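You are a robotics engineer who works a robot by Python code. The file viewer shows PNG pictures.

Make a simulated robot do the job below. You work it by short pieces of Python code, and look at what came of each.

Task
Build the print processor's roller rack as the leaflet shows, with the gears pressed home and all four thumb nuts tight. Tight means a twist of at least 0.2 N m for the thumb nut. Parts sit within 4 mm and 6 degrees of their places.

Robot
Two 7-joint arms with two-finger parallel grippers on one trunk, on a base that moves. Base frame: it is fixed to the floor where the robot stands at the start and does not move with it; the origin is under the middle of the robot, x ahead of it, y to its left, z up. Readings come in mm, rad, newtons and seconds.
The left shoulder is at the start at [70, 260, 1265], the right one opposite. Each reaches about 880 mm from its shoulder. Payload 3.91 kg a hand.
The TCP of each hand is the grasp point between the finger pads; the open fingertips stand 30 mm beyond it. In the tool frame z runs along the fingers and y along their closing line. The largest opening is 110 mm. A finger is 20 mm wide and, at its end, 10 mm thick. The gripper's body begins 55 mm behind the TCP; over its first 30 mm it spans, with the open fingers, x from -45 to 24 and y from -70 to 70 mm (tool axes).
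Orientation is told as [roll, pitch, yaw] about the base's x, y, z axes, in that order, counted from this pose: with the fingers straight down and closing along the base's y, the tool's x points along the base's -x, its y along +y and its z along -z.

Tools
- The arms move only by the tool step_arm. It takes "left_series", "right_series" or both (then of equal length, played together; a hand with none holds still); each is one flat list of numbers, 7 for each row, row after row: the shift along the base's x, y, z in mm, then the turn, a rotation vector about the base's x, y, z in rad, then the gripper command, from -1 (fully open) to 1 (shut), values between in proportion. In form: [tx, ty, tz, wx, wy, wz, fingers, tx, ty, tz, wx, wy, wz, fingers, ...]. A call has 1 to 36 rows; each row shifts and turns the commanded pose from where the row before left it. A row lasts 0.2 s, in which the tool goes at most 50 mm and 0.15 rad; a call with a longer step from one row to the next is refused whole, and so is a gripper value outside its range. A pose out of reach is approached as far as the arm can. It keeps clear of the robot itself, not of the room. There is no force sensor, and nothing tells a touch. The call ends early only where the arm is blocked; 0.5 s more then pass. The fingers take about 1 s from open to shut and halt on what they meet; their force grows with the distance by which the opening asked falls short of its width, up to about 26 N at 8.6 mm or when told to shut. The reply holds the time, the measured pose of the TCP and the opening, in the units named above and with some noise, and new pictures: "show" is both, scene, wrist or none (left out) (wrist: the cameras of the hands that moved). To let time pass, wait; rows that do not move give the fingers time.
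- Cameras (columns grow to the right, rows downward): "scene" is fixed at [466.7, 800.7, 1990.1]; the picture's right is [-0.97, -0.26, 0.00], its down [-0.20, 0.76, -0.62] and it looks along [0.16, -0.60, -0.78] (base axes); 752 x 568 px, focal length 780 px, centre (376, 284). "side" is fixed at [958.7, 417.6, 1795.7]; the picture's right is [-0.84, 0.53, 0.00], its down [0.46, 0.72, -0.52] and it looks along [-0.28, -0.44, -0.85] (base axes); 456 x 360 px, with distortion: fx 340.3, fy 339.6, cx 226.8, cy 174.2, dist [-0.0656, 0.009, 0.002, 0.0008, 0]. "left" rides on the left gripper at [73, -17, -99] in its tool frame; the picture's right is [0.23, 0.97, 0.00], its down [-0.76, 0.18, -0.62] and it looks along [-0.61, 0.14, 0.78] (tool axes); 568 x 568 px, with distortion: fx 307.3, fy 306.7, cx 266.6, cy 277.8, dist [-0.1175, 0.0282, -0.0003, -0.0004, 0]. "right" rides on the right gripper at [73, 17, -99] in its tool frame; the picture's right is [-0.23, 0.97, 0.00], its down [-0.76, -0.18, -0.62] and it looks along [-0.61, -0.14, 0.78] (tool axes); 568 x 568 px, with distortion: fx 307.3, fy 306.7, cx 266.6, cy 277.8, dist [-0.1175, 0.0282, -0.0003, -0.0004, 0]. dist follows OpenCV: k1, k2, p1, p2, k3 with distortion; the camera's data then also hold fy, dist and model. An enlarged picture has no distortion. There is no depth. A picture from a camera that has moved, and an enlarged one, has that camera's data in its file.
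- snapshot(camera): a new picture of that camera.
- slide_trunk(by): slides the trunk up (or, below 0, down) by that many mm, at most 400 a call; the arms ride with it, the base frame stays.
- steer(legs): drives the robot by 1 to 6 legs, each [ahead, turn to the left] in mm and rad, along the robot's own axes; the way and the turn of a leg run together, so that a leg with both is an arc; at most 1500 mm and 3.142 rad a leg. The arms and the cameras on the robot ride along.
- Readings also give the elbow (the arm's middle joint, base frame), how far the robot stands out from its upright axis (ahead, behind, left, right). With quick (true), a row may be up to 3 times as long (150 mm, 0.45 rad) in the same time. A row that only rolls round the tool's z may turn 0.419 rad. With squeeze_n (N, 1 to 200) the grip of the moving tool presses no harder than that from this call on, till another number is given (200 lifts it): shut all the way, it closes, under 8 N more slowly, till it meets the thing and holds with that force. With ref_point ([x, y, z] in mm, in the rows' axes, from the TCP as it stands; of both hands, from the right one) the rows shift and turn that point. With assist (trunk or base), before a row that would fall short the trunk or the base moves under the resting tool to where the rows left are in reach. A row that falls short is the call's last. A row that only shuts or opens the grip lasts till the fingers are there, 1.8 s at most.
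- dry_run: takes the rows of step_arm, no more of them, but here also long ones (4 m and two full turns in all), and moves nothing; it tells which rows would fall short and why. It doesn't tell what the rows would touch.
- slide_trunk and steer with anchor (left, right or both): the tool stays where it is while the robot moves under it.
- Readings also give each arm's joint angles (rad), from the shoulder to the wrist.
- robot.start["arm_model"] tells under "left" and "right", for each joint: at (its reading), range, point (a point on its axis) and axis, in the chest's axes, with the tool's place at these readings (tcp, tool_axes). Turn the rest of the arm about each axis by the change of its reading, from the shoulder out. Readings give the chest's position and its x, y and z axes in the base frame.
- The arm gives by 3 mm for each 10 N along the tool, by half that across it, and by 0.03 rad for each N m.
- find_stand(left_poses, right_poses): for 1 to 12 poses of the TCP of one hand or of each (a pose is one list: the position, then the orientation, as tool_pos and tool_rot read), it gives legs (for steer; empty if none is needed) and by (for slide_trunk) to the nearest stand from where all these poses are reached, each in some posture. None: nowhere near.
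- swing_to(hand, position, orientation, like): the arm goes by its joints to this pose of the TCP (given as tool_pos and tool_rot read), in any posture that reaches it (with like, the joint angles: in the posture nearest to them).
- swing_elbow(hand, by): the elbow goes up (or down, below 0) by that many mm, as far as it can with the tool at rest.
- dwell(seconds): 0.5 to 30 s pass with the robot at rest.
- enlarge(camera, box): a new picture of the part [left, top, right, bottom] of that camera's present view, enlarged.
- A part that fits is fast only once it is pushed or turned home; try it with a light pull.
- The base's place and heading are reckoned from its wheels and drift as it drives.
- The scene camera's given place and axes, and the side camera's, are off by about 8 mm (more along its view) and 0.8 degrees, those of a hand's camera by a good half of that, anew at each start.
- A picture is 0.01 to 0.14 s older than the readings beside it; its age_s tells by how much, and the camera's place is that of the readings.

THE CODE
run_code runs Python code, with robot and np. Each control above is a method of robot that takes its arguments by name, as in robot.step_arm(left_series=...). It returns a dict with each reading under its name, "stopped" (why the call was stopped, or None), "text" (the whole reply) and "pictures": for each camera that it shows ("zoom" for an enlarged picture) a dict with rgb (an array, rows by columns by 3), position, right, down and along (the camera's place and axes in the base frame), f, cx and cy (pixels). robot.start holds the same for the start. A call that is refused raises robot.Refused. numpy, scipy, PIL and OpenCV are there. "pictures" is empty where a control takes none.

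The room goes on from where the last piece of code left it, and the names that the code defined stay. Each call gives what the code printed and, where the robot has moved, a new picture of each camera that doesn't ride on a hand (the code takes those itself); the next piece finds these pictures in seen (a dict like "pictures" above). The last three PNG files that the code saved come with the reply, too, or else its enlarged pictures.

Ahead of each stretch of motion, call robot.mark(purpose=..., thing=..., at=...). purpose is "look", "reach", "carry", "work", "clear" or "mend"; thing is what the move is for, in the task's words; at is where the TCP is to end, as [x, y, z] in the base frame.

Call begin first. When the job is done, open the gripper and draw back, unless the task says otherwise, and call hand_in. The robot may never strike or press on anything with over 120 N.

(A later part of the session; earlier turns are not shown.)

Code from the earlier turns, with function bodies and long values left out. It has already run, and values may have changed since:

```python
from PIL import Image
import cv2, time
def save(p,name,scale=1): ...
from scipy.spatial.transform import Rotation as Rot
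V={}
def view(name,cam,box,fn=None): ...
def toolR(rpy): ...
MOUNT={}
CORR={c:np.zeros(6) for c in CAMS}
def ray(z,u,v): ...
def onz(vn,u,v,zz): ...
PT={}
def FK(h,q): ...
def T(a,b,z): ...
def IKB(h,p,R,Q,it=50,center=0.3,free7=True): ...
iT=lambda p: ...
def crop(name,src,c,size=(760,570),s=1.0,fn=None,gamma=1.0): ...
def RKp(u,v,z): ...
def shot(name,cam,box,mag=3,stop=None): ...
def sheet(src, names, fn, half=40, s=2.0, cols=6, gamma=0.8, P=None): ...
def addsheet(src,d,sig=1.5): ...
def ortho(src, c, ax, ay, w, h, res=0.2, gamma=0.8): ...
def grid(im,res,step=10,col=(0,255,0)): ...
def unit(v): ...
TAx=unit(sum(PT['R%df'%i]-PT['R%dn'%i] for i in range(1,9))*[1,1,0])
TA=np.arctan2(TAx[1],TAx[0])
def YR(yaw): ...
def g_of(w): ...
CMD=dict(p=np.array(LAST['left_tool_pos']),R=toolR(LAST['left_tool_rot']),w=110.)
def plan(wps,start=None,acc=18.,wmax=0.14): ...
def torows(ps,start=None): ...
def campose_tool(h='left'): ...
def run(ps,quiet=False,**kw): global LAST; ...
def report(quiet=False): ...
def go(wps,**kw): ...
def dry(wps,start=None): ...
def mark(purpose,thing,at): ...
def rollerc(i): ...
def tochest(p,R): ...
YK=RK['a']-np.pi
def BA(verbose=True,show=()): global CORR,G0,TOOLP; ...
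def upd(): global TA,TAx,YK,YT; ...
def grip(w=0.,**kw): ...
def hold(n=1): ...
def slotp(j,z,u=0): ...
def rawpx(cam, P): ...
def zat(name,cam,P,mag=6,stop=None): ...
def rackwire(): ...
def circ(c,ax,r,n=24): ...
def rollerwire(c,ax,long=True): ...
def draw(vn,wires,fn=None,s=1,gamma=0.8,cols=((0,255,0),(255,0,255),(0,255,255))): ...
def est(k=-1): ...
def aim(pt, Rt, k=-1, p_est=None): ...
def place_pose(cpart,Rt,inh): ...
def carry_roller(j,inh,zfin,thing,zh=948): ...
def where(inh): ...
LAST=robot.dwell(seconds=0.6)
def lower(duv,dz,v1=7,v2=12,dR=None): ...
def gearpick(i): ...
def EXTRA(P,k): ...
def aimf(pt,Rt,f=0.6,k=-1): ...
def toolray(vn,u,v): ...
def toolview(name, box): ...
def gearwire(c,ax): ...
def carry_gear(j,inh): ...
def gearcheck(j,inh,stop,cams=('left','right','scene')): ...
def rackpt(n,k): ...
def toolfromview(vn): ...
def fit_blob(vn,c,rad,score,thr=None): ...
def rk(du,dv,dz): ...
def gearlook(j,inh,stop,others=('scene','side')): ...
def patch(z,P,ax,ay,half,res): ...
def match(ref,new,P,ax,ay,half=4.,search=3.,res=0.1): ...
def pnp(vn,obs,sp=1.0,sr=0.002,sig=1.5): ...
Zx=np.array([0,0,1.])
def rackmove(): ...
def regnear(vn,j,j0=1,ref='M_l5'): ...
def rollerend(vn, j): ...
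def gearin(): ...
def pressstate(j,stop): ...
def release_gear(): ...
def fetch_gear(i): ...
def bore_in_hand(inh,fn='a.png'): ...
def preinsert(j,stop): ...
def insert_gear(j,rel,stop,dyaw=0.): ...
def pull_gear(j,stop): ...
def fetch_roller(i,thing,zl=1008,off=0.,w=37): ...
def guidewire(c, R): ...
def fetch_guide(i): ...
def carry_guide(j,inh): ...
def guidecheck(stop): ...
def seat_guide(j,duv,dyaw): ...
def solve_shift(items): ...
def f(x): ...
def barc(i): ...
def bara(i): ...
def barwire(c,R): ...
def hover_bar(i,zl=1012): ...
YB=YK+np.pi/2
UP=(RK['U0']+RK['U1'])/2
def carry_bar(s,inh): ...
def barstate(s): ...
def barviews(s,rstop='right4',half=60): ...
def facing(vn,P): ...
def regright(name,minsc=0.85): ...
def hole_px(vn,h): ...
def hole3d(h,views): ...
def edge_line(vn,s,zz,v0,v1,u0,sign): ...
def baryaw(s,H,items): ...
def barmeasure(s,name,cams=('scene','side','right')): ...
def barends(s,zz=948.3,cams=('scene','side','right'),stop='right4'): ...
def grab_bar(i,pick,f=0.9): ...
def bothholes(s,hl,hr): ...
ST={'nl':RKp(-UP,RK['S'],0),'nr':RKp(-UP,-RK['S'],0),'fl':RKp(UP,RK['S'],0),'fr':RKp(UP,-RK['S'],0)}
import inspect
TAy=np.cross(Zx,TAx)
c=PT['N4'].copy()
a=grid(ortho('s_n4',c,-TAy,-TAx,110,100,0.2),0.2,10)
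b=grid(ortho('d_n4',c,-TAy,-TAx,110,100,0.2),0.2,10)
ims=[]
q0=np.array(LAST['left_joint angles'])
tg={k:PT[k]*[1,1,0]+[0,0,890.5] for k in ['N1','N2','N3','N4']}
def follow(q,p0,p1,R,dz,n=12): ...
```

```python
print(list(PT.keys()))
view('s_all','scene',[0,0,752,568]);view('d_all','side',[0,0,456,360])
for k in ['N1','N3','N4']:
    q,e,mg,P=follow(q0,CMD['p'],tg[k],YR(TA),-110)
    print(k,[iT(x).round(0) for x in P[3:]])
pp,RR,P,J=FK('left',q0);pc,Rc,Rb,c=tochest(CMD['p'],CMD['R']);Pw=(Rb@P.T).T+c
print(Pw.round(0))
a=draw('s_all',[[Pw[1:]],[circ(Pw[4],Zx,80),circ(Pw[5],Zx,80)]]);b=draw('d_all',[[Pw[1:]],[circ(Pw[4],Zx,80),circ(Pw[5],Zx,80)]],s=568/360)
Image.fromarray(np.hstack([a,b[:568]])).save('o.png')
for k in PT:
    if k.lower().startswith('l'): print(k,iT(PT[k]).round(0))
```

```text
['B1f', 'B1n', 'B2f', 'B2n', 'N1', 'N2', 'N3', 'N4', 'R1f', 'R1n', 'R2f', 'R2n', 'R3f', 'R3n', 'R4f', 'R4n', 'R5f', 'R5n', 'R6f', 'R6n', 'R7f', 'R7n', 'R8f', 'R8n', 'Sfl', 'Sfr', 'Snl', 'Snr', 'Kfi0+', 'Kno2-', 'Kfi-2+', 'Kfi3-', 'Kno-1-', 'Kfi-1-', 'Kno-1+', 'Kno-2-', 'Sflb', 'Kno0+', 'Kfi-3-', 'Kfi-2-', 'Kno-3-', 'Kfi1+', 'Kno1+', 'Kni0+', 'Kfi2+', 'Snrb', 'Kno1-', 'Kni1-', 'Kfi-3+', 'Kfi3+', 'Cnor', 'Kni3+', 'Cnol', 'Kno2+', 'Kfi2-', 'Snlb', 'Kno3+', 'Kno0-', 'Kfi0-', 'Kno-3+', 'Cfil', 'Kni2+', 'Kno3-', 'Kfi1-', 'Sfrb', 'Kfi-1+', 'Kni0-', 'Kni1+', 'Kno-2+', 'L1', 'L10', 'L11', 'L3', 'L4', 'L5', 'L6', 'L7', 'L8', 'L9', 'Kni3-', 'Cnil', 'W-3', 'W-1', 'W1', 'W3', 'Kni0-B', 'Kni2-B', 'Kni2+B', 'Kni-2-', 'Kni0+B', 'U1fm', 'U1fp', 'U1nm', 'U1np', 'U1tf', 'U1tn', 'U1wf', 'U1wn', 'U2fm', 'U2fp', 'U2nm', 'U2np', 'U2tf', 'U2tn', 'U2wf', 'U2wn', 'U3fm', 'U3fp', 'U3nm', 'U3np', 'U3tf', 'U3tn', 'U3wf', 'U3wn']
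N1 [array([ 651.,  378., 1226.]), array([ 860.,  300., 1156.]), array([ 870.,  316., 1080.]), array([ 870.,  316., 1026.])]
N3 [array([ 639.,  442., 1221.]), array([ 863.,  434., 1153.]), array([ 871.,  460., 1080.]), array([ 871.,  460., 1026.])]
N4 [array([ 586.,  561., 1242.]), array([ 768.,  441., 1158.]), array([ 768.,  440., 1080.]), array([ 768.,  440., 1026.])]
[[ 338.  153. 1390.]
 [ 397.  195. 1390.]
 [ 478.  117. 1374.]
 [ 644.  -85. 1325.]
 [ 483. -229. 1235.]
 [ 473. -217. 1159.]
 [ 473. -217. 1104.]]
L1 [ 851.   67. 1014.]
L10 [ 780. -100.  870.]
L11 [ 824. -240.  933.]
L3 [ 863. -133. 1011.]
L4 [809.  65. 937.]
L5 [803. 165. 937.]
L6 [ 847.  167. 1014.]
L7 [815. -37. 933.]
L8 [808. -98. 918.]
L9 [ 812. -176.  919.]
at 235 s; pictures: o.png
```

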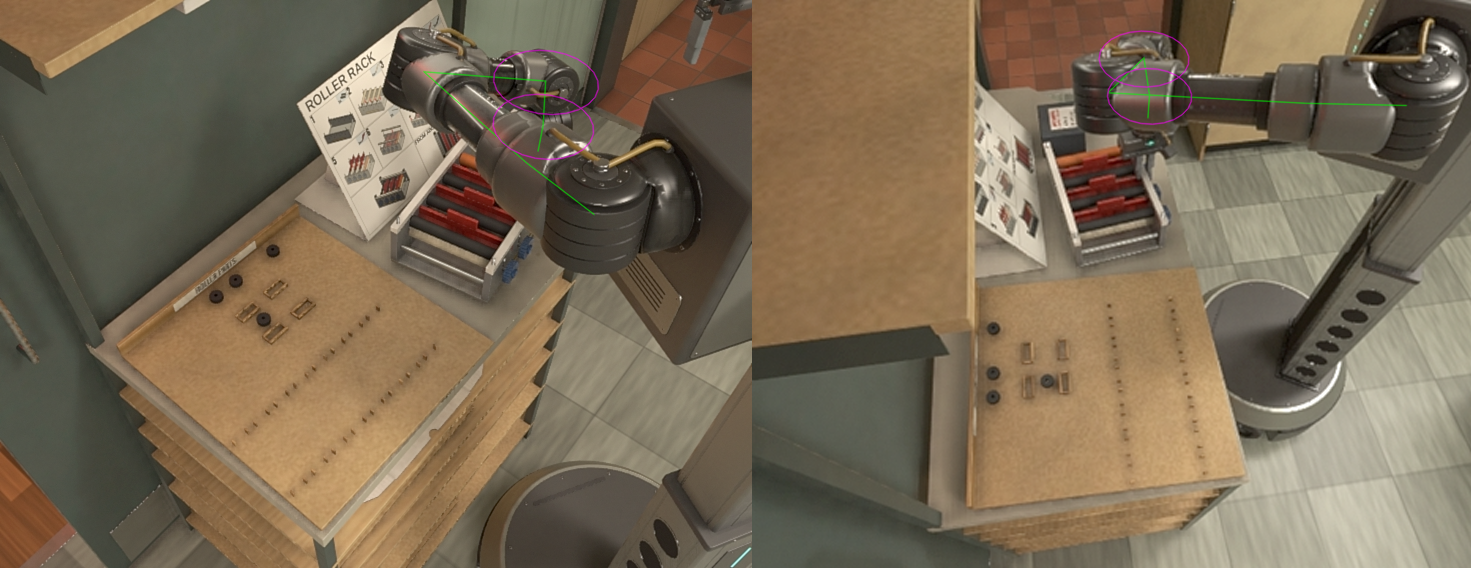

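```python
Lp=np.array([PT[k] for k in ['L1','L3','L4','L5','L6','L7','L8','L9','L10','L11']]);c0=Lp.mean(0);nrm=np.linalg.svd(Lp-c0)[2][2]
def onpl(vn,u,v):
    o,d=ray(V[vn],u,v);return o+d*((c0-o)@nrm)/(d@nrm)
for uv in [(297,103),(367,240),(437,0)]: print(iT(onpl('s_all',*uv)).round(0))
for k in ST: print(k,iT(ST[k]).round(0))
print(iT(CMD['p']),YB,TA,YK)
# first leg: up from the bar, along the rack, out to N1
N=lambda k,z: PT[k]*[1,1,0]+[0,0,z]
wp=[dict(p=CMD['p']+[0,0,62],r=35,v=30,w=26),dict(p=T(680,316,1045),yaw=TA-0.15,w=38,r=120),dict(p=N('N1',1040),yaw=TA)]
dry(wp)
wp=[dict(p=CMD['p']+[0,0,62],r=35,v=30,w=26),dict(p=T(660,400,1045),yaw=TA-0.15,w=38,r=120),dict(p=N('N4',1040),yaw=TA)]
dry(wp)
```

```text
[ 905.  182. 1118.]
[758. 174. 857.]
[ 924. -241. 1109.]
nl [499. 136.   0.]
nr [ 544. -131.    0.]
fl [686. 167.   0.]
fr [731. -99.   0.]
[520.7   6.4 967.7] -1.8428405859174304 -0.4385347430747883 -3.413636912712327
18 every row is in reach
16 every row is in reach
at 235 s; pictures: scene, side
```

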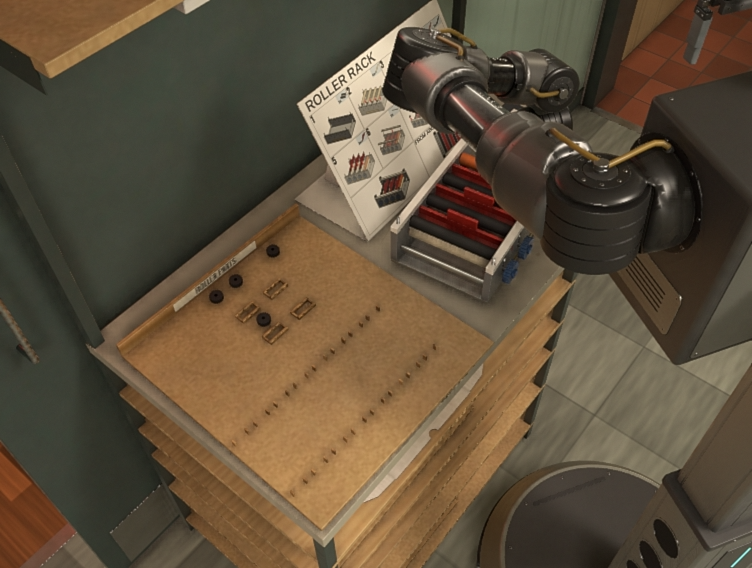

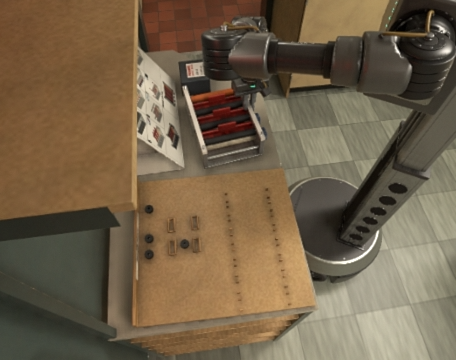

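```python
mark('clear','bar',CMD['p']+[0,0,50]); grip(26,quiet=True)
wp=[dict(p=CMD['p']+[0,0,56],r=22,v=30,w=26),dict(p=T(640,330,1030),yaw=TA-0.2,w=38,r=120),dict(p=N('N4',1022),yaw=TA)]
ps=plan(wp)
print(len(ps),[iT(k['p']).round(0).tolist() for k in ps[:8]])
mark('reach','thumb nut',N('N4',912))
run(ps)
r=robot.slide_trunk(by=-110);LAST=r;CMD['p']=CMD['p']-[0,0,110];report();print(r['stopped'])
z=zat('n4a','left',PT['N4'],3);save(z,'n4a.png')
```

```text
17 [[521.0, 6.0, 978.0], [521.0, 6.0, 1003.0], [524.0, 15.0, 1022.0], [536.0, 46.0, 1024.0], [549.0, 82.0, 1025.0], [562.0, 118.0, 1026.0], [575.0, 154.0, 1027.0], [588.0, 190.0, 1027.0]]
t 239.5 cmd [ 882.04   72.27 1022.  ] read-cmd [-1.34 -0.97  0.9 ] [-1.9  3.1 -3.5] cam-cmd [-0.06 -2.36  2.48] [-1.3  6.1 -4.4] open 37.9 
  q [1.564, 1.189, -1.977, 1.445, -1.161, 0.052, 2.344] elbow [770.5, 258.9, 1381.5] chest [145.2, 100.9, 1395.7]
t 241.4 cmd [882.04  72.27 912.  ] read-cmd [-2.04 -2.97  1.6 ] [-2.7  1.3 -3.5] cam-cmd [-3.28 -2.41  1.74] [-1.7  5.3 -4.7] open 37.9 
  q [1.597, 1.187, -2.023, 1.457, -1.147, 0.061, 2.358] elbow [768.8, 256.7, 1274.1] chest [145.4, 100.9, 1283.1]
None
at 241 s; pictures: scene, side, n4a.png
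```

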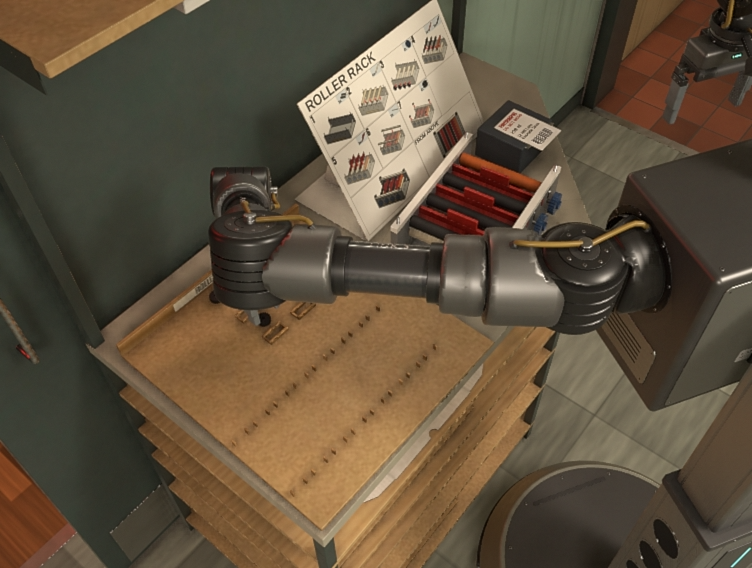

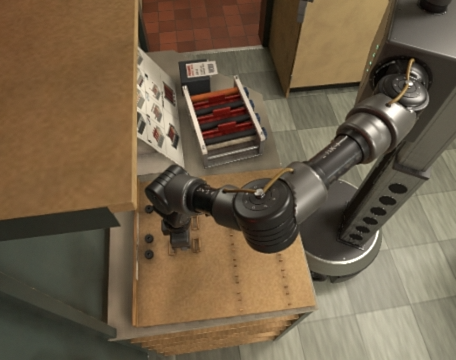

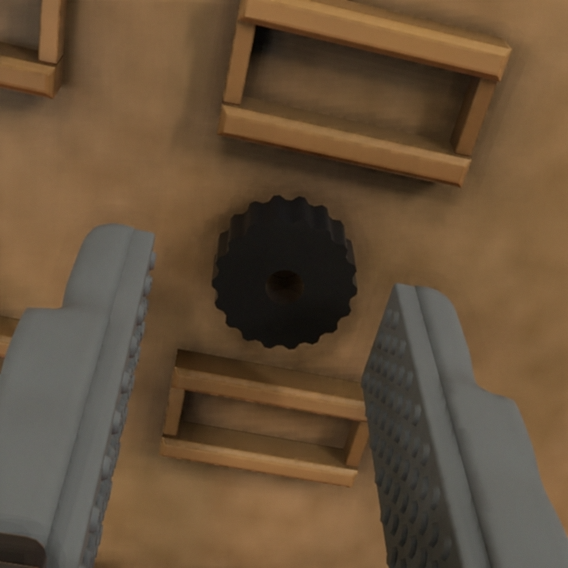

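```python
def tproj(vn,Pt):
    z=V[vn];Rm,pm=MOUNT['left'];c=CORR['left'];R=Rm@Rot.from_rotvec(c[3:]).as_matrix();o=pm+Rm@c[:3]
    X=(np.atleast_2d(Pt)-o)@R;return np.c_[X[:,0]/X[:,2]*z['f']+z['cx'],X[:,1]/X[:,2]*z['f']+z['cy']].squeeze()
def tshot(name,Pt,mag=6):
    p,R=np.array(LAST['left_tool_pos']),toolR(LAST['left_tool_rot'])
    return zat(name,'left',p+R@np.array(Pt,float),mag)
def tortho(vn,zt,w=44,res=0.08,gamma=0.5,c=(0,0)):
    # plane z=zt of the tool frame; right = +y, up = +x
    z=V[vn];n=int(w/res);X,Y=np.meshgrid((np.arange(n)-n/2)*res,(np.arange(n)-n/2)*res)
    P=np.c_[c[0]-Y.ravel(),c[1]+X.ravel(),np.full(n*n,zt)];uv=tproj(vn,P).astype(np.float32).reshape(n,n,2)
    im=cv2.remap(z['rgb'],uv[...,0],uv[...,1],cv2.INTER_CUBIC);return np.ascontiguousarray((255*(im/255.)**gamma).astype(np.uint8))
p,R=est();Pt=R.T@(PT['N4']-p);print(Pt)
tshot('n4b',Pt,6)
a=tortho('n4b',Pt[2]);o=a.copy();n=a.shape[0]
for r_ in (3.3,13): cv2.circle(o,(int((n/2+Pt[1]/.08)*16),int((n/2-Pt[0]/.08)*16)),int(r_/.08*16),(0,255,0),1,cv2.LINE_AA,4)
Image.fromarray(np.hstack([a,grid(o,.08,5)])).save('o.png')
```

```text
[-1.34  3.71 41.79]
at 241 s; pictures: o.png
```

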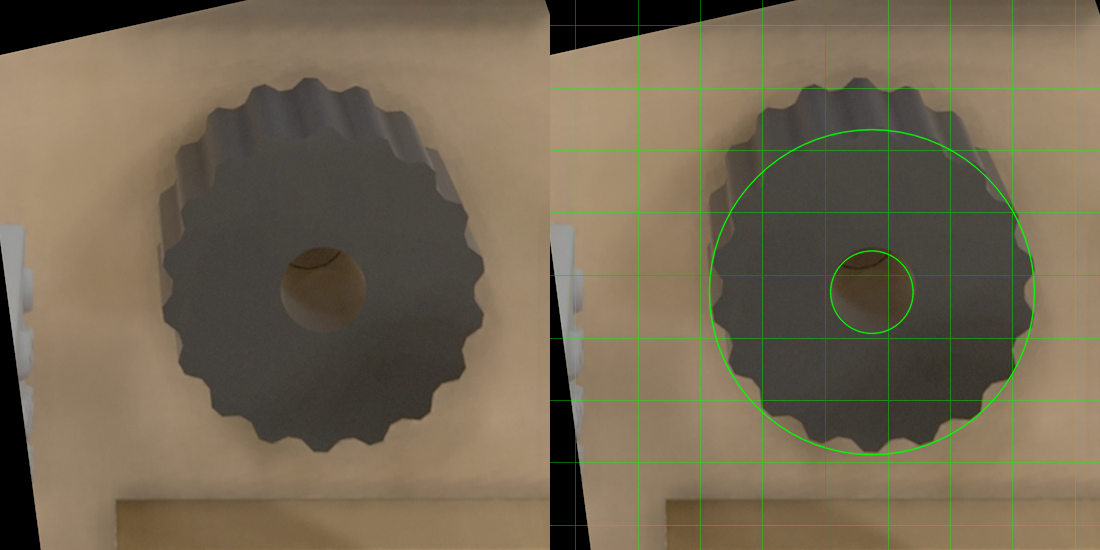

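```python
def fitnut(vn,zt,c0,fn=None,free=False):
    # centre of the nut's top face in the tool frame, from the far half of its outline and the hole's rim
    res=.05;w=36;im=tortho(vn,zt,w,res,0.5,c0).astype(np.float32);n=im.shape[0]
    g=cv2.GaussianBlur(im[...,0]-im[...,2],(0,0),2)   # brass is red minus blue
    c=np.zeros(2)
    for it in range(3):
        pts=[]
        for a in np.linspace(0,2*np.pi,48,endpoint=False):
            rr=np.arange(2.0,5.0,.02);X=n/2+(c[0]+rr*np.cos(a))/res;Y=n/2+(c[1]+rr*np.sin(a))/res
            v=cv2.remap(g,X[None].astype(np.float32),Y[None].astype(np.float32),cv2.INTER_LINEAR)[0];d=-np.gradient(v);i=d.argmax();pts.append([c[0]+rr[i]*np.cos(a),c[1]+rr[i]*np.sin(a)])
        pts=np.array(pts);from scipy.optimize import least_squares
        s=least_squares(lambda x:np.linalg.norm(pts-x[:2],axis=1)-x[2],[*c,3.3],loss='cauchy',f_scale=.08);c=s.x[:2]
    o=im.astype(np.uint8)
    for r_ in (s.x[2],13): cv2.circle(o,(int((n/2+c[0]/res)*16),int((n/2+c[1]/res)*16)),int(r_/res*16),(0,255,0),1,cv2.LINE_AA,4)
    if fn: Image.fromarray(o).save(fn)
    return np.array([c0[0]-c[1],c0[1]+c[0],zt]),s.x[2]
nt,rh=fitnut('n4b',Pt[2],Pt[:2]);print(nt,rh)
d=R@np.array([nt[0],nt[1],0.]);d[2]=0
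zt=891.0-(p[2]-CMD['p'][2])
tp=CMD['p']+d*0.85;tp[2]=zt
mark('reach','thumb nut',tp)
go([dict(p=np.r_[tp[:2],CMD['p'][2]-8],v=8,r=3),dict(p=tp,v=8)])
p,R=est();Pt=R.T@(PT['N4']-p);print(Pt,p)
tshot('n4c',Pt,5);print(fitnut('n4c',Pt[2],Pt[:2],'o.png'))
```

```text
[-1.17  3.83 41.79] 3.403521865838765
t 242.5 cmd [884.33  74.79 889.33] read-cmd [-1.43 -2.79  0.97] [-1.   2.7 -3.5] cam-cmd [-1.93 -2.19  1.93] [-0.2  6.1 -3.5] open 37.9 
  q [1.538, 1.169, -2.025, 1.414, -1.089, 0.063, 2.339] elbow [771.7, 250.1, 1264.0] chest [145.7, 100.8, 1283.1]
[ 0.47 -0.24 18.92] [882.65  72.3  890.78]
(array([ 0.61,  0.22, 18.92]), np.float64(3.4114987125403897))
at 243 s; pictures: scene, side, o.png
```

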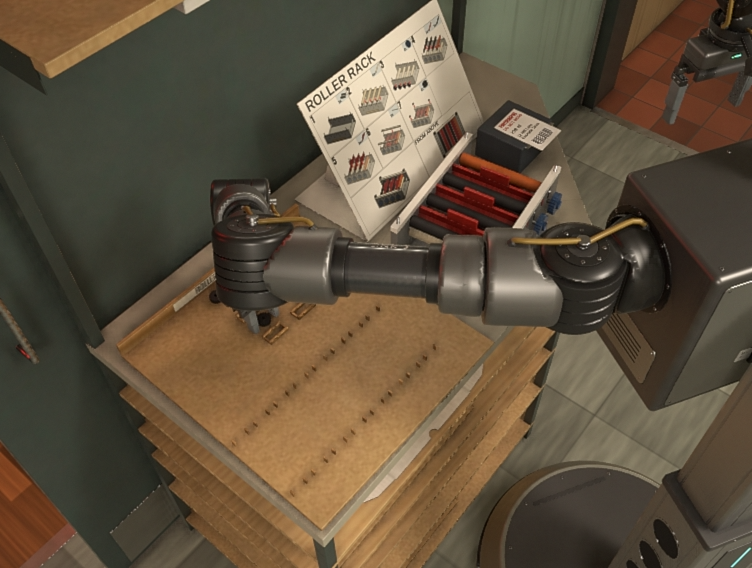

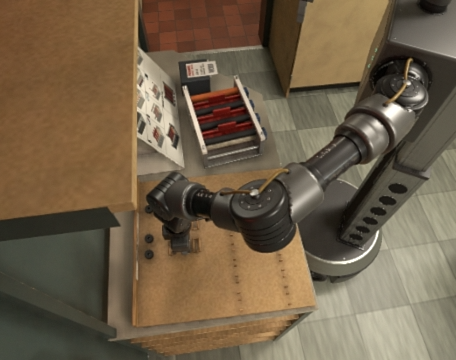

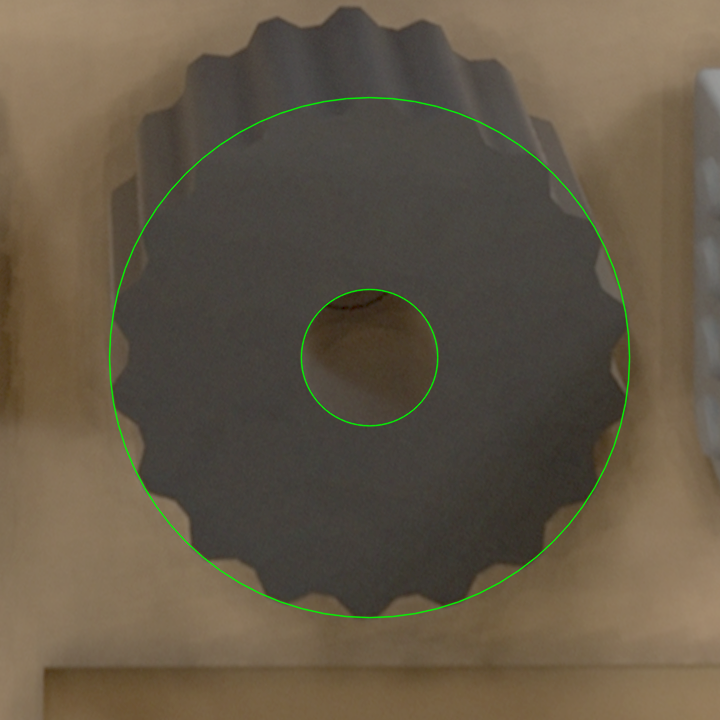

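```python
grip(0)
tshot('n4d',[0,0,19],5);NT,rh=fitnut('n4d',Pt[2],(0,0),'o.png');print(NT,rh)
q0=np.array(LAST['left_joint angles'])
def yawfor(k,q7=2.72):
    q,e,mg,P=follow(np.array(LAST['left_joint angles']),CMD['p'],ST[k]+[0,0,995],YR(TA),0,16);a=q[6]%(2*np.pi)
    return TA-(a-q7),q
ynl,q=yawfor('nl');print(ynl,q)
def carry_wp(k,yaw,NT,via=None,zh=1001.):
    R=YR(yaw);tp=ST[k]-R@np.array([NT[0],NT[1],0]);tp[2]=zh
    a=CMD['p'].copy();a[2]=960
    b=tp+[0,0,16]
    wp=[dict(p=a,r=45,v=35)]+(via or [])+[dict(p=b,yaw=yaw,r=14),dict(p=tp,v=10)]
    return wp,tp
wp,tp=carry_wp('nl',ynl,NT,[dict(p=T(610,270,1018),yaw=TA+(ynl-TA)*.6,r=60)])
ps=plan(wp);print([iT(k['p']).round(0).tolist() for k in ps]);dry(wp)
```

```text
t 243.3 cmd [884.33  74.79 889.33] read-cmd [-1.73 -3.09  0.97] [-2.3  4.4 -0.5] cam-cmd [-2.21 -3.4   1.06] [-0.8  4.4 -0. ] open 23.9 
  q [1.536, 1.169, -2.023, 1.414, -1.089, 0.063, 2.344] elbow [771.9, 248.8, 1264.7] chest [145.7, 100.7, 1283.1]
[-0.15 -0.06 18.92] 3.4311872466247624
-1.6870730720749465 [ 1.82  0.43 -2.03  2.39 -1.17 -0.1  -2.31]
[[769.0, 443.0, 900.0], [768.0, 443.0, 927.0], [761.0, 435.0, 952.0], [741.0, 413.0, 970.0], [712.0, 381.0, 981.0], [683.0, 350.0, 991.0], [654.0, 318.0, 1002.0], [625.0, 286.0, 1011.0], [596.0, 253.0, 1016.0], [568.0, 219.0, 1018.0], [539.0, 184.0, 1017.0], [514.0, 154.0, 1017.0], [502.0, 139.0, 1014.0], [499.0, 136.0, 1008.0], [499.0, 136.0, 1001.0]]
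15 every row is in reach
at 243 s; pictures: scene, side, o.png
```

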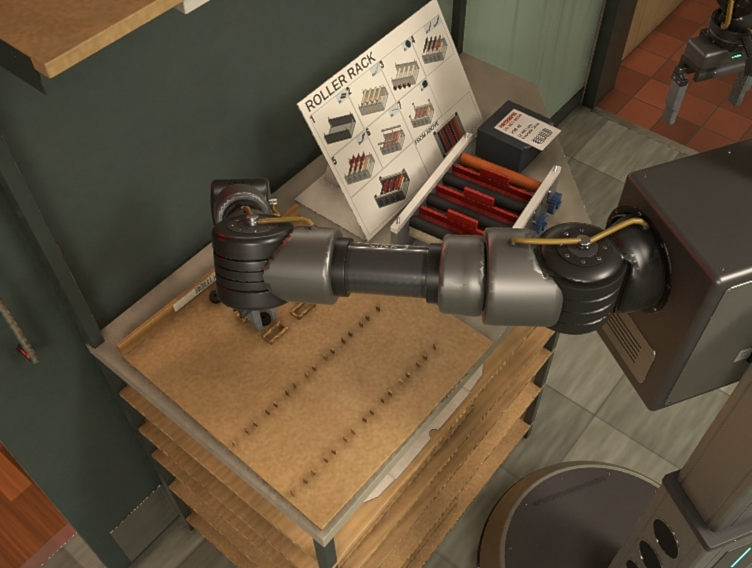

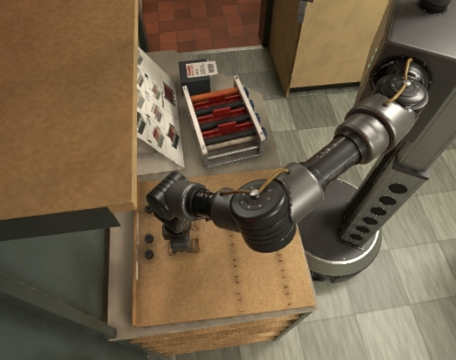

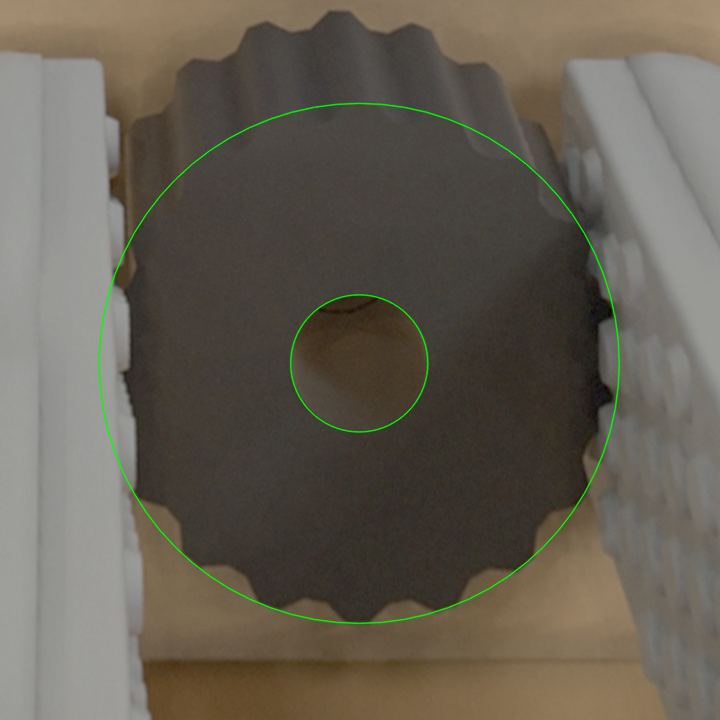

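```python
mark('carry','thumb nut',tp);run(ps)
def nutwire(p,R,NT):
    c=p+R@NT;ax=R[:,2]
    return [circ(c,ax,13),circ(c+ax*10,ax,13),circ(c,ax,3.4),circ(c+ax*13.3,ax,3.4)]
def studwire(k):
    s=ST[k];return [circ(s+[0,0,963.2],Zx,2.1),circ(s+[0,0,962],Zx,3),circ(s+[0,0,949],Zx,3),circ(s+[0,0,949],Zx,3.8)]
def lookstud(k,NT,tag,cams=('left','scene','side','right'),wire=True,z0=962,sc=9,size=420):
    p,R=est();ims=[];P=ST[k]+[0,0,z0]
    for cam in cams:
        try:
            z=zat(tag+cam,cam,P,{'left':4,'right':6}.get(cam,8));d=np.linalg.norm(z['position']-P)
            crop('tmp',tag+cam,P,(size,size),sc/(z['f']/d));ims.append(draw('tmp',[nutwire(p,R,NT),studwire(k)] if wire else [],gamma=.65))
        except Exception as e: print(cam,e)
    Image.fromarray(np.hstack(ims)).save('o.png')
p,R=est();print('nut bottom - stud tip',p+R@(NT+[0,0,13.3])-ST['nl']-[0,0,963.2])
lookstud('nl',NT,'h1')
```

```text
t 246.8 cmd [ 509.12  -88.89 1001.  ] read-cmd [-2.22 -3.41  1.2 ] [2.6 4.7 3.1] cam-cmd [-1.27 -1.89  1.11] [2.1 4.  4.5] open 23.9 
  q [1.784, 0.45, -1.943, 2.393, -1.239, -0.065, 2.733] elbow [708.5, -8.0, 1348.5] chest [144.9, 100.0, 1282.9]
nut bottom - stud tip [-1.88 -2.58  6.73]
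at 247 s; pictures: scene, side, o.png
```

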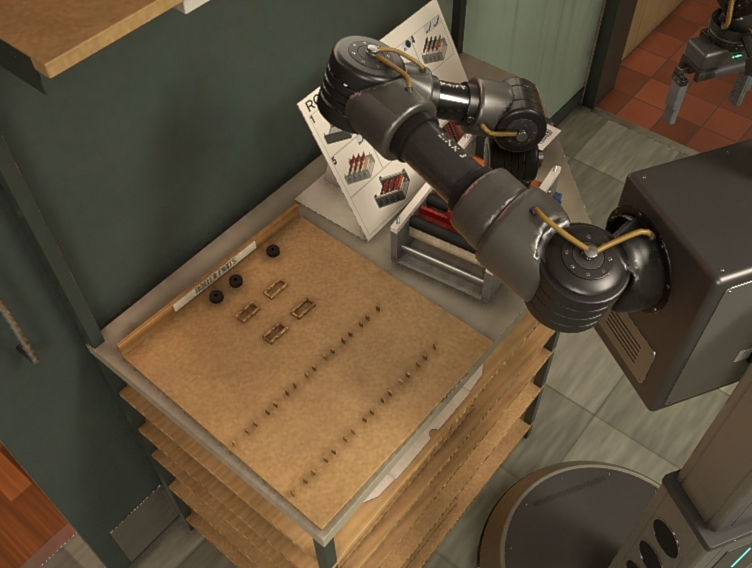

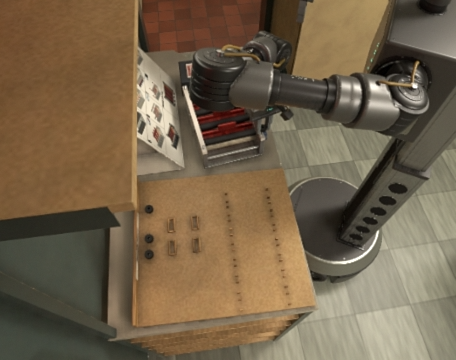

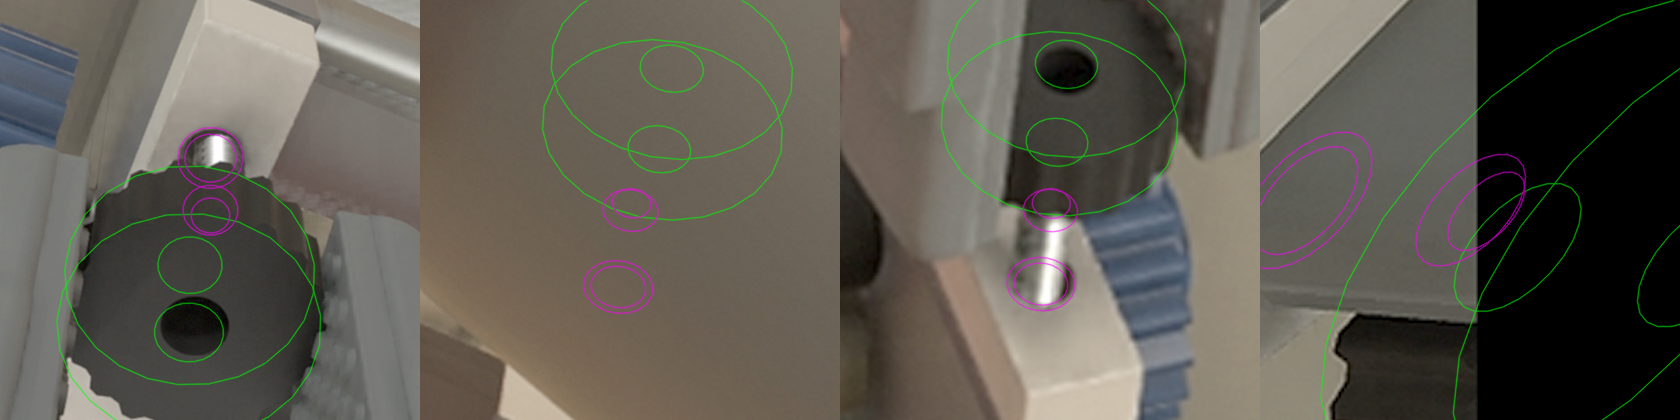

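```python
def studcheck(k,tag,NT,fn='o.png'):
    p,R=est();S=R.T@(ST[k]+[0,0,949]-p);tshot(tag,S-[0,0,8],5)
    res=.06;a=tortho(tag,S[2],40,res,.8,S[:2]);n=a.shape[0];o=a.copy()
    for r_ in (3,3.8): cv2.circle(o,(int(n/2*16),int(n/2*16)),int(r_/res*16),(255,0,255),1,cv2.LINE_AA,4)
    # predicted bar outline
    cam=np.array([73,-17,-99.])
    su=1 if k[0]=='f' else -1
    for du in(-6,6):
        L=np.array([R.T@(RKp(su*UP+du,v,949)-p) for v in(-147,147)]);cv2.line(o,*[(int((n/2+(x[1]-S[1])/res)*16),int((n/2-(x[0]-S[0])/res)*16)) for x in L],(0,255,0),1,cv2.LINE_AA,4)
    o=cv2.addWeighted(o,.7,a,.3,0)
    Image.fromarray(np.hstack([a,grid(o,res,2)])).save(fn);print('stud foot predicted in tool',S,'nut',NT)
    return S
S=studcheck('nl','h1t',NT)
print(fitnut('h1t',18.92,(0,0)))
```

```text
stud foot predicted in tool [ 2.59  1.62 53.15] nut [-0.15 -0.06 18.92]
(array([-0.1 , -0.01, 18.92]), np.float64(3.317541801482817))
at 247 s; pictures: o.png
```

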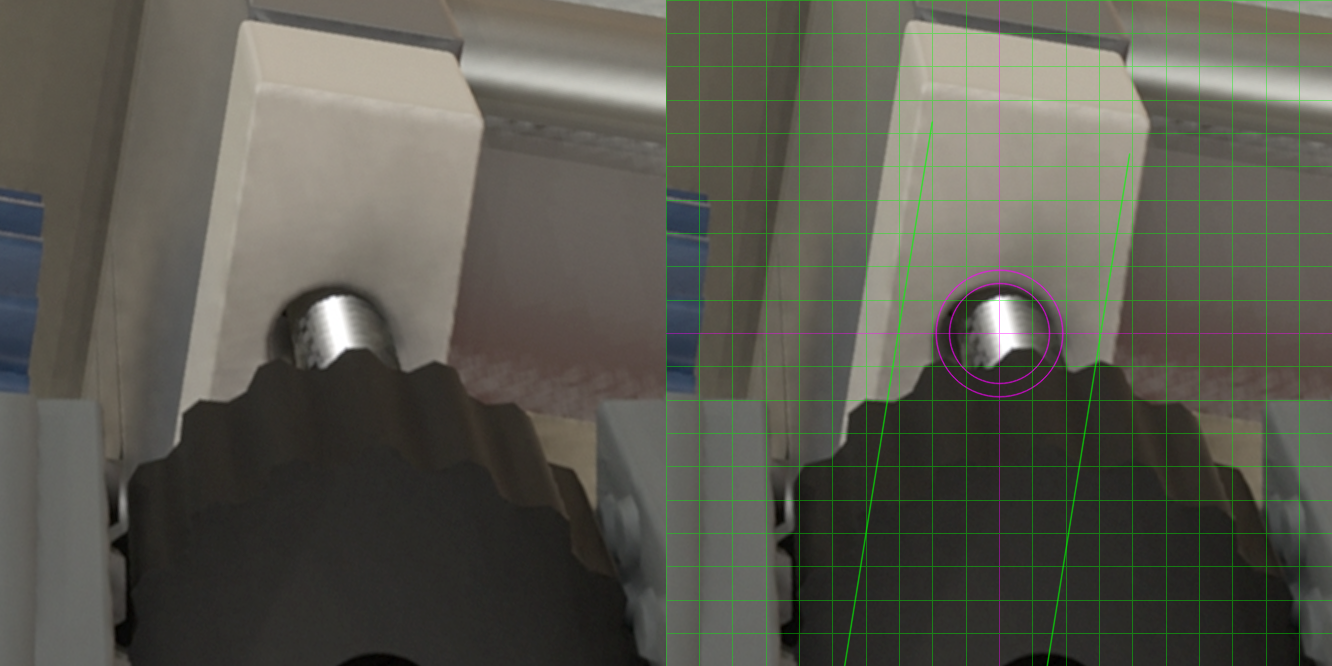

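```python
p,R=est();d=R@np.array([2.15,1.65,0]);d[2]=0
tp=CMD['p']+0.85*d-[0,0,4.5];mark('carry','thumb nut',tp)
go([dict(p=tp,v=3)])
p,R=est();print('nut bottom - stud tip',p+R@(NT+[0,0,13.3])-ST['nl']-[0,0,963.2])
lookstud('nl',NT,'h2',cams=('left','side'));Image.open('o.png').save('o2.png')
S=studcheck('nl','h2t',NT)
```

```text
t 247.5 cmd [510.72 -87.23 996.5 ] read-cmd [-1.12 -2.77  2.2 ] [2.6 4.7 3.1] cam-cmd [-1.55 -2.    2.2 ] [3.6 3.3 3.8] open 23.9 
  q [1.775, 0.457, -1.946, 2.389, -1.239, -0.075, 2.723] elbow [712.3, -5.9, 1343.0] chest [145.1, 100.3, 1282.8]
nut bottom - stud tip [ 0.13 -0.63  3.28]
stud foot predicted in tool [ 0.42 -0.19 49.7 ] nut [-0.15 -0.06 18.92]
at 248 s; pictures: scene, side, o2.png, o.png
```

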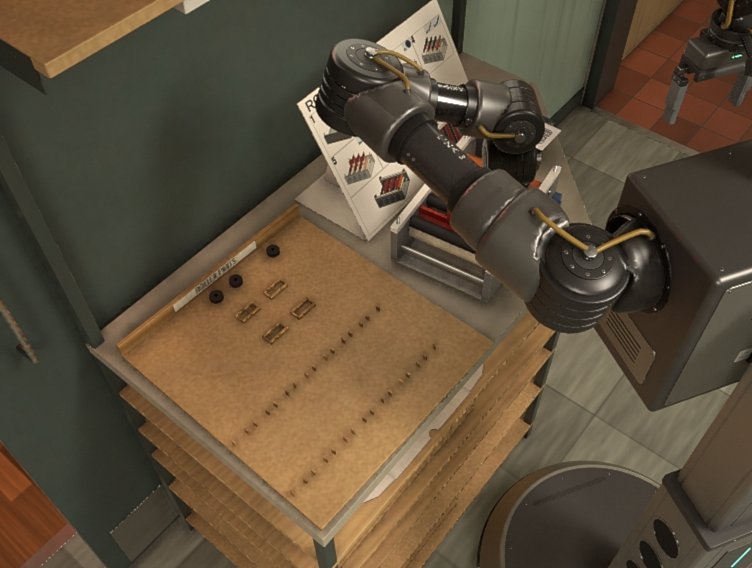

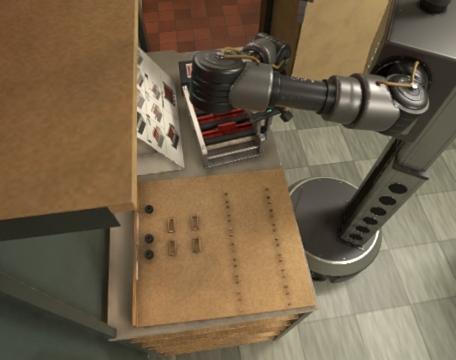

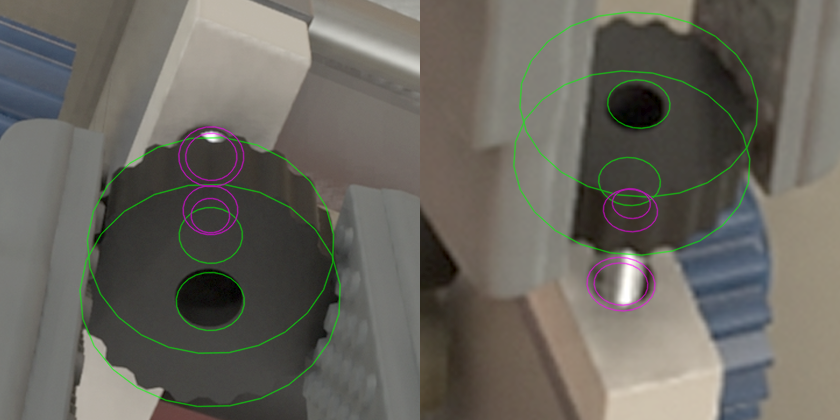

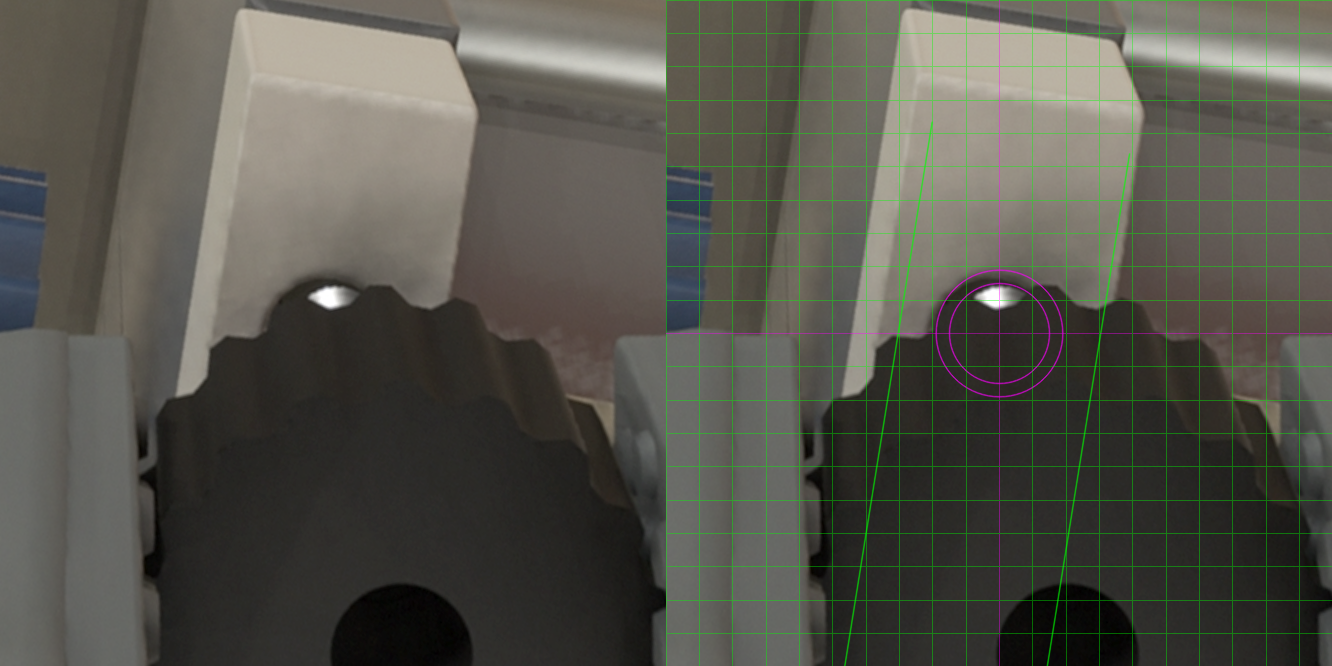

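```python
p,R=est();d=R@np.array([0.4,-0.35,0]);d[2]=0
tp=CMD['p']+d-[0,0,8.5];mark('carry','thumb nut',tp)
go([dict(p=CMD['p']+d-[0,0,2],v=2),dict(p=tp,v=2)])
p,R=est();print('nut bottom - stud tip',p+R@(NT+[0,0,13.3])-ST['nl']-[0,0,963.2])
lookstud('nl',NT,'h3',cams=('left','side'));Image.open('o.png').save('o2.png')
S=studcheck('nl','h3t',NT);print(fitnut('h3t',18.92,(0,0)))
```

```text
t 249.0 cmd [510.42 -86.8  988.  ] read-cmd [-2.02 -2.7   2.7 ] [2.6 4.7 4.1] cam-cmd [-1.64 -2.69  2.05] [3.1 2.7 4.5] open 23.9 
  q [1.752, 0.454, -1.957, 2.382, -1.239, -0.101, 2.717] elbow [711.0, -8.7, 1334.9] chest [145.0, 100.2, 1282.9]
nut bottom - stud tip [-0.65 -0.51 -5.05]
stud foot predicted in tool [ 0.41  0.57 41.37] nut [-0.15 -0.06 18.92]
(array([-0.  , -0.23, 18.92]), np.float64(2.6839320430061826))
at 249 s; pictures: scene, side, o2.png, o.png
```

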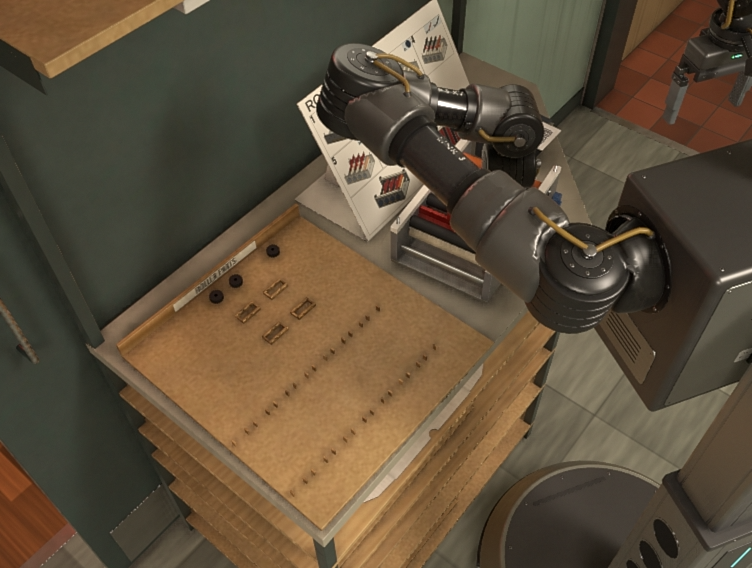

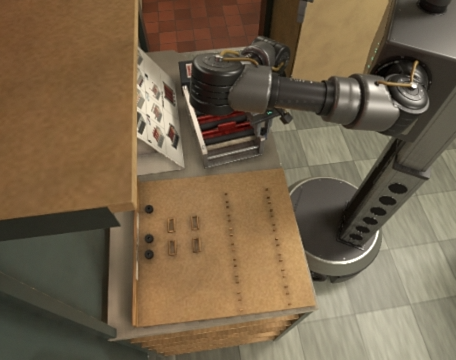

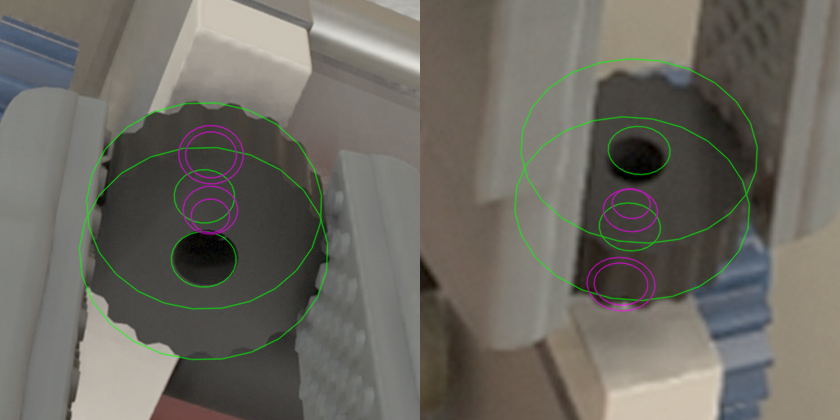

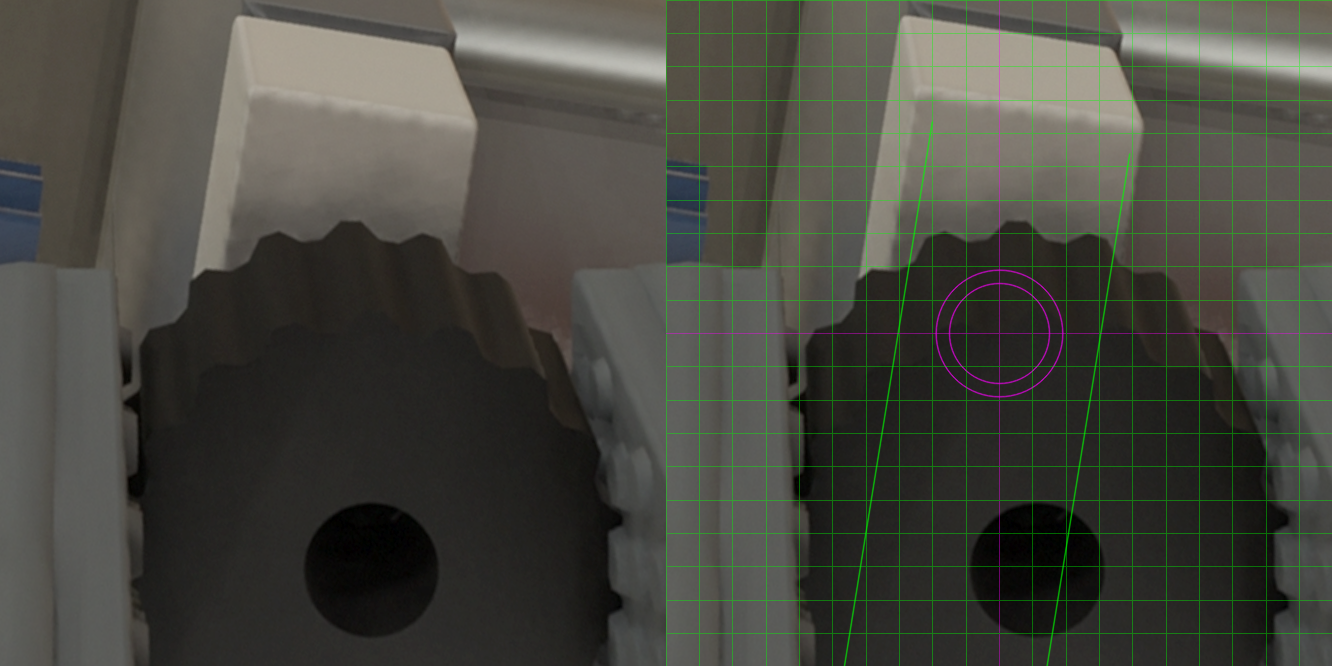

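```python
def holefit(vn,zt=18.92,c0=(0,0)):
    # dark hole in the nut's top face -> centre in the tool frame
    from scipy.optimize import least_squares
    res=.05;im=tortho(vn,zt,16,res,0.5,c0).astype(np.float32);n=im.shape[0];g=cv2.GaussianBlur(im[...,2],(0,0),2);c=np.zeros(2)
    for it in range(3):
        pts=[]
        for a in np.linspace(0,2*np.pi,48,endpoint=False):
            rr=np.arange(2.2,4.8,.02);X=n/2+(c[0]+rr*np.cos(a))/res;Y=n/2+(c[1]+rr*np.sin(a))/res
            v=cv2.remap(g,X[None].astype(np.float32),Y[None].astype(np.float32),cv2.INTER_LINEAR)[0];i=np.gradient(v).argmax();pts.append([c[0]+rr[i]*np.cos(a),c[1]+rr[i]*np.sin(a)])
        pts=np.array(pts);s=least_squares(lambda x:np.linalg.norm(pts-x[:2],axis=1)-x[2],[*c,3.3],loss='cauchy',f_scale=.08);c=s.x[:2]
    return np.array([c0[0]-c[1],c0[1]+c[0],zt]),round(float(s.x[2]),2)
print(holefit('h2t'),holefit('h3t'))
tp=CMD['p']-[0,0,5];mark('carry','thumb nut',tp)
go([dict(p=tp,v=2)])
p,R=est();print('nut bottom - stud tip',p+R@(NT+[0,0,13.3])-ST['nl']-[0,0,963.2])
lookstud('nl',NT,'h4',cams=('left','side'));Image.open('o.png').save('o2.png')
S=studcheck('nl','h4t',NT);print(holefit('h4t'))
```

```text
(array([-0.14, -0.04, 18.92]), 3.37) (array([-0.13, -0.03, 18.92]), 3.37)
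t 249.9 cmd [510.42 -86.8  983.  ] read-cmd [-2.62 -1.8   3.4 ] [2.3 2.8 3.1] cam-cmd [-2.59 -2.94  3.73] [ 3.7 -0.5  3.7] open 23.1 
  q [1.756, 0.449, -1.977, 2.377, -1.223, -0.11, 2.712] elbow [710.9, -8.8, 1337.0] chest [143.4, 101.1, 1282.5]
nut bottom - stud tip [-1.34 -0.18 -8.86]
stud foot predicted in tool [ 0.17  1.26 37.56] nut [-0.15 -0.06 18.92]
(array([-0.23, -0.01, 18.92]), 3.36)
at 250 s; pictures: scene, side, o2.png, o.png
```

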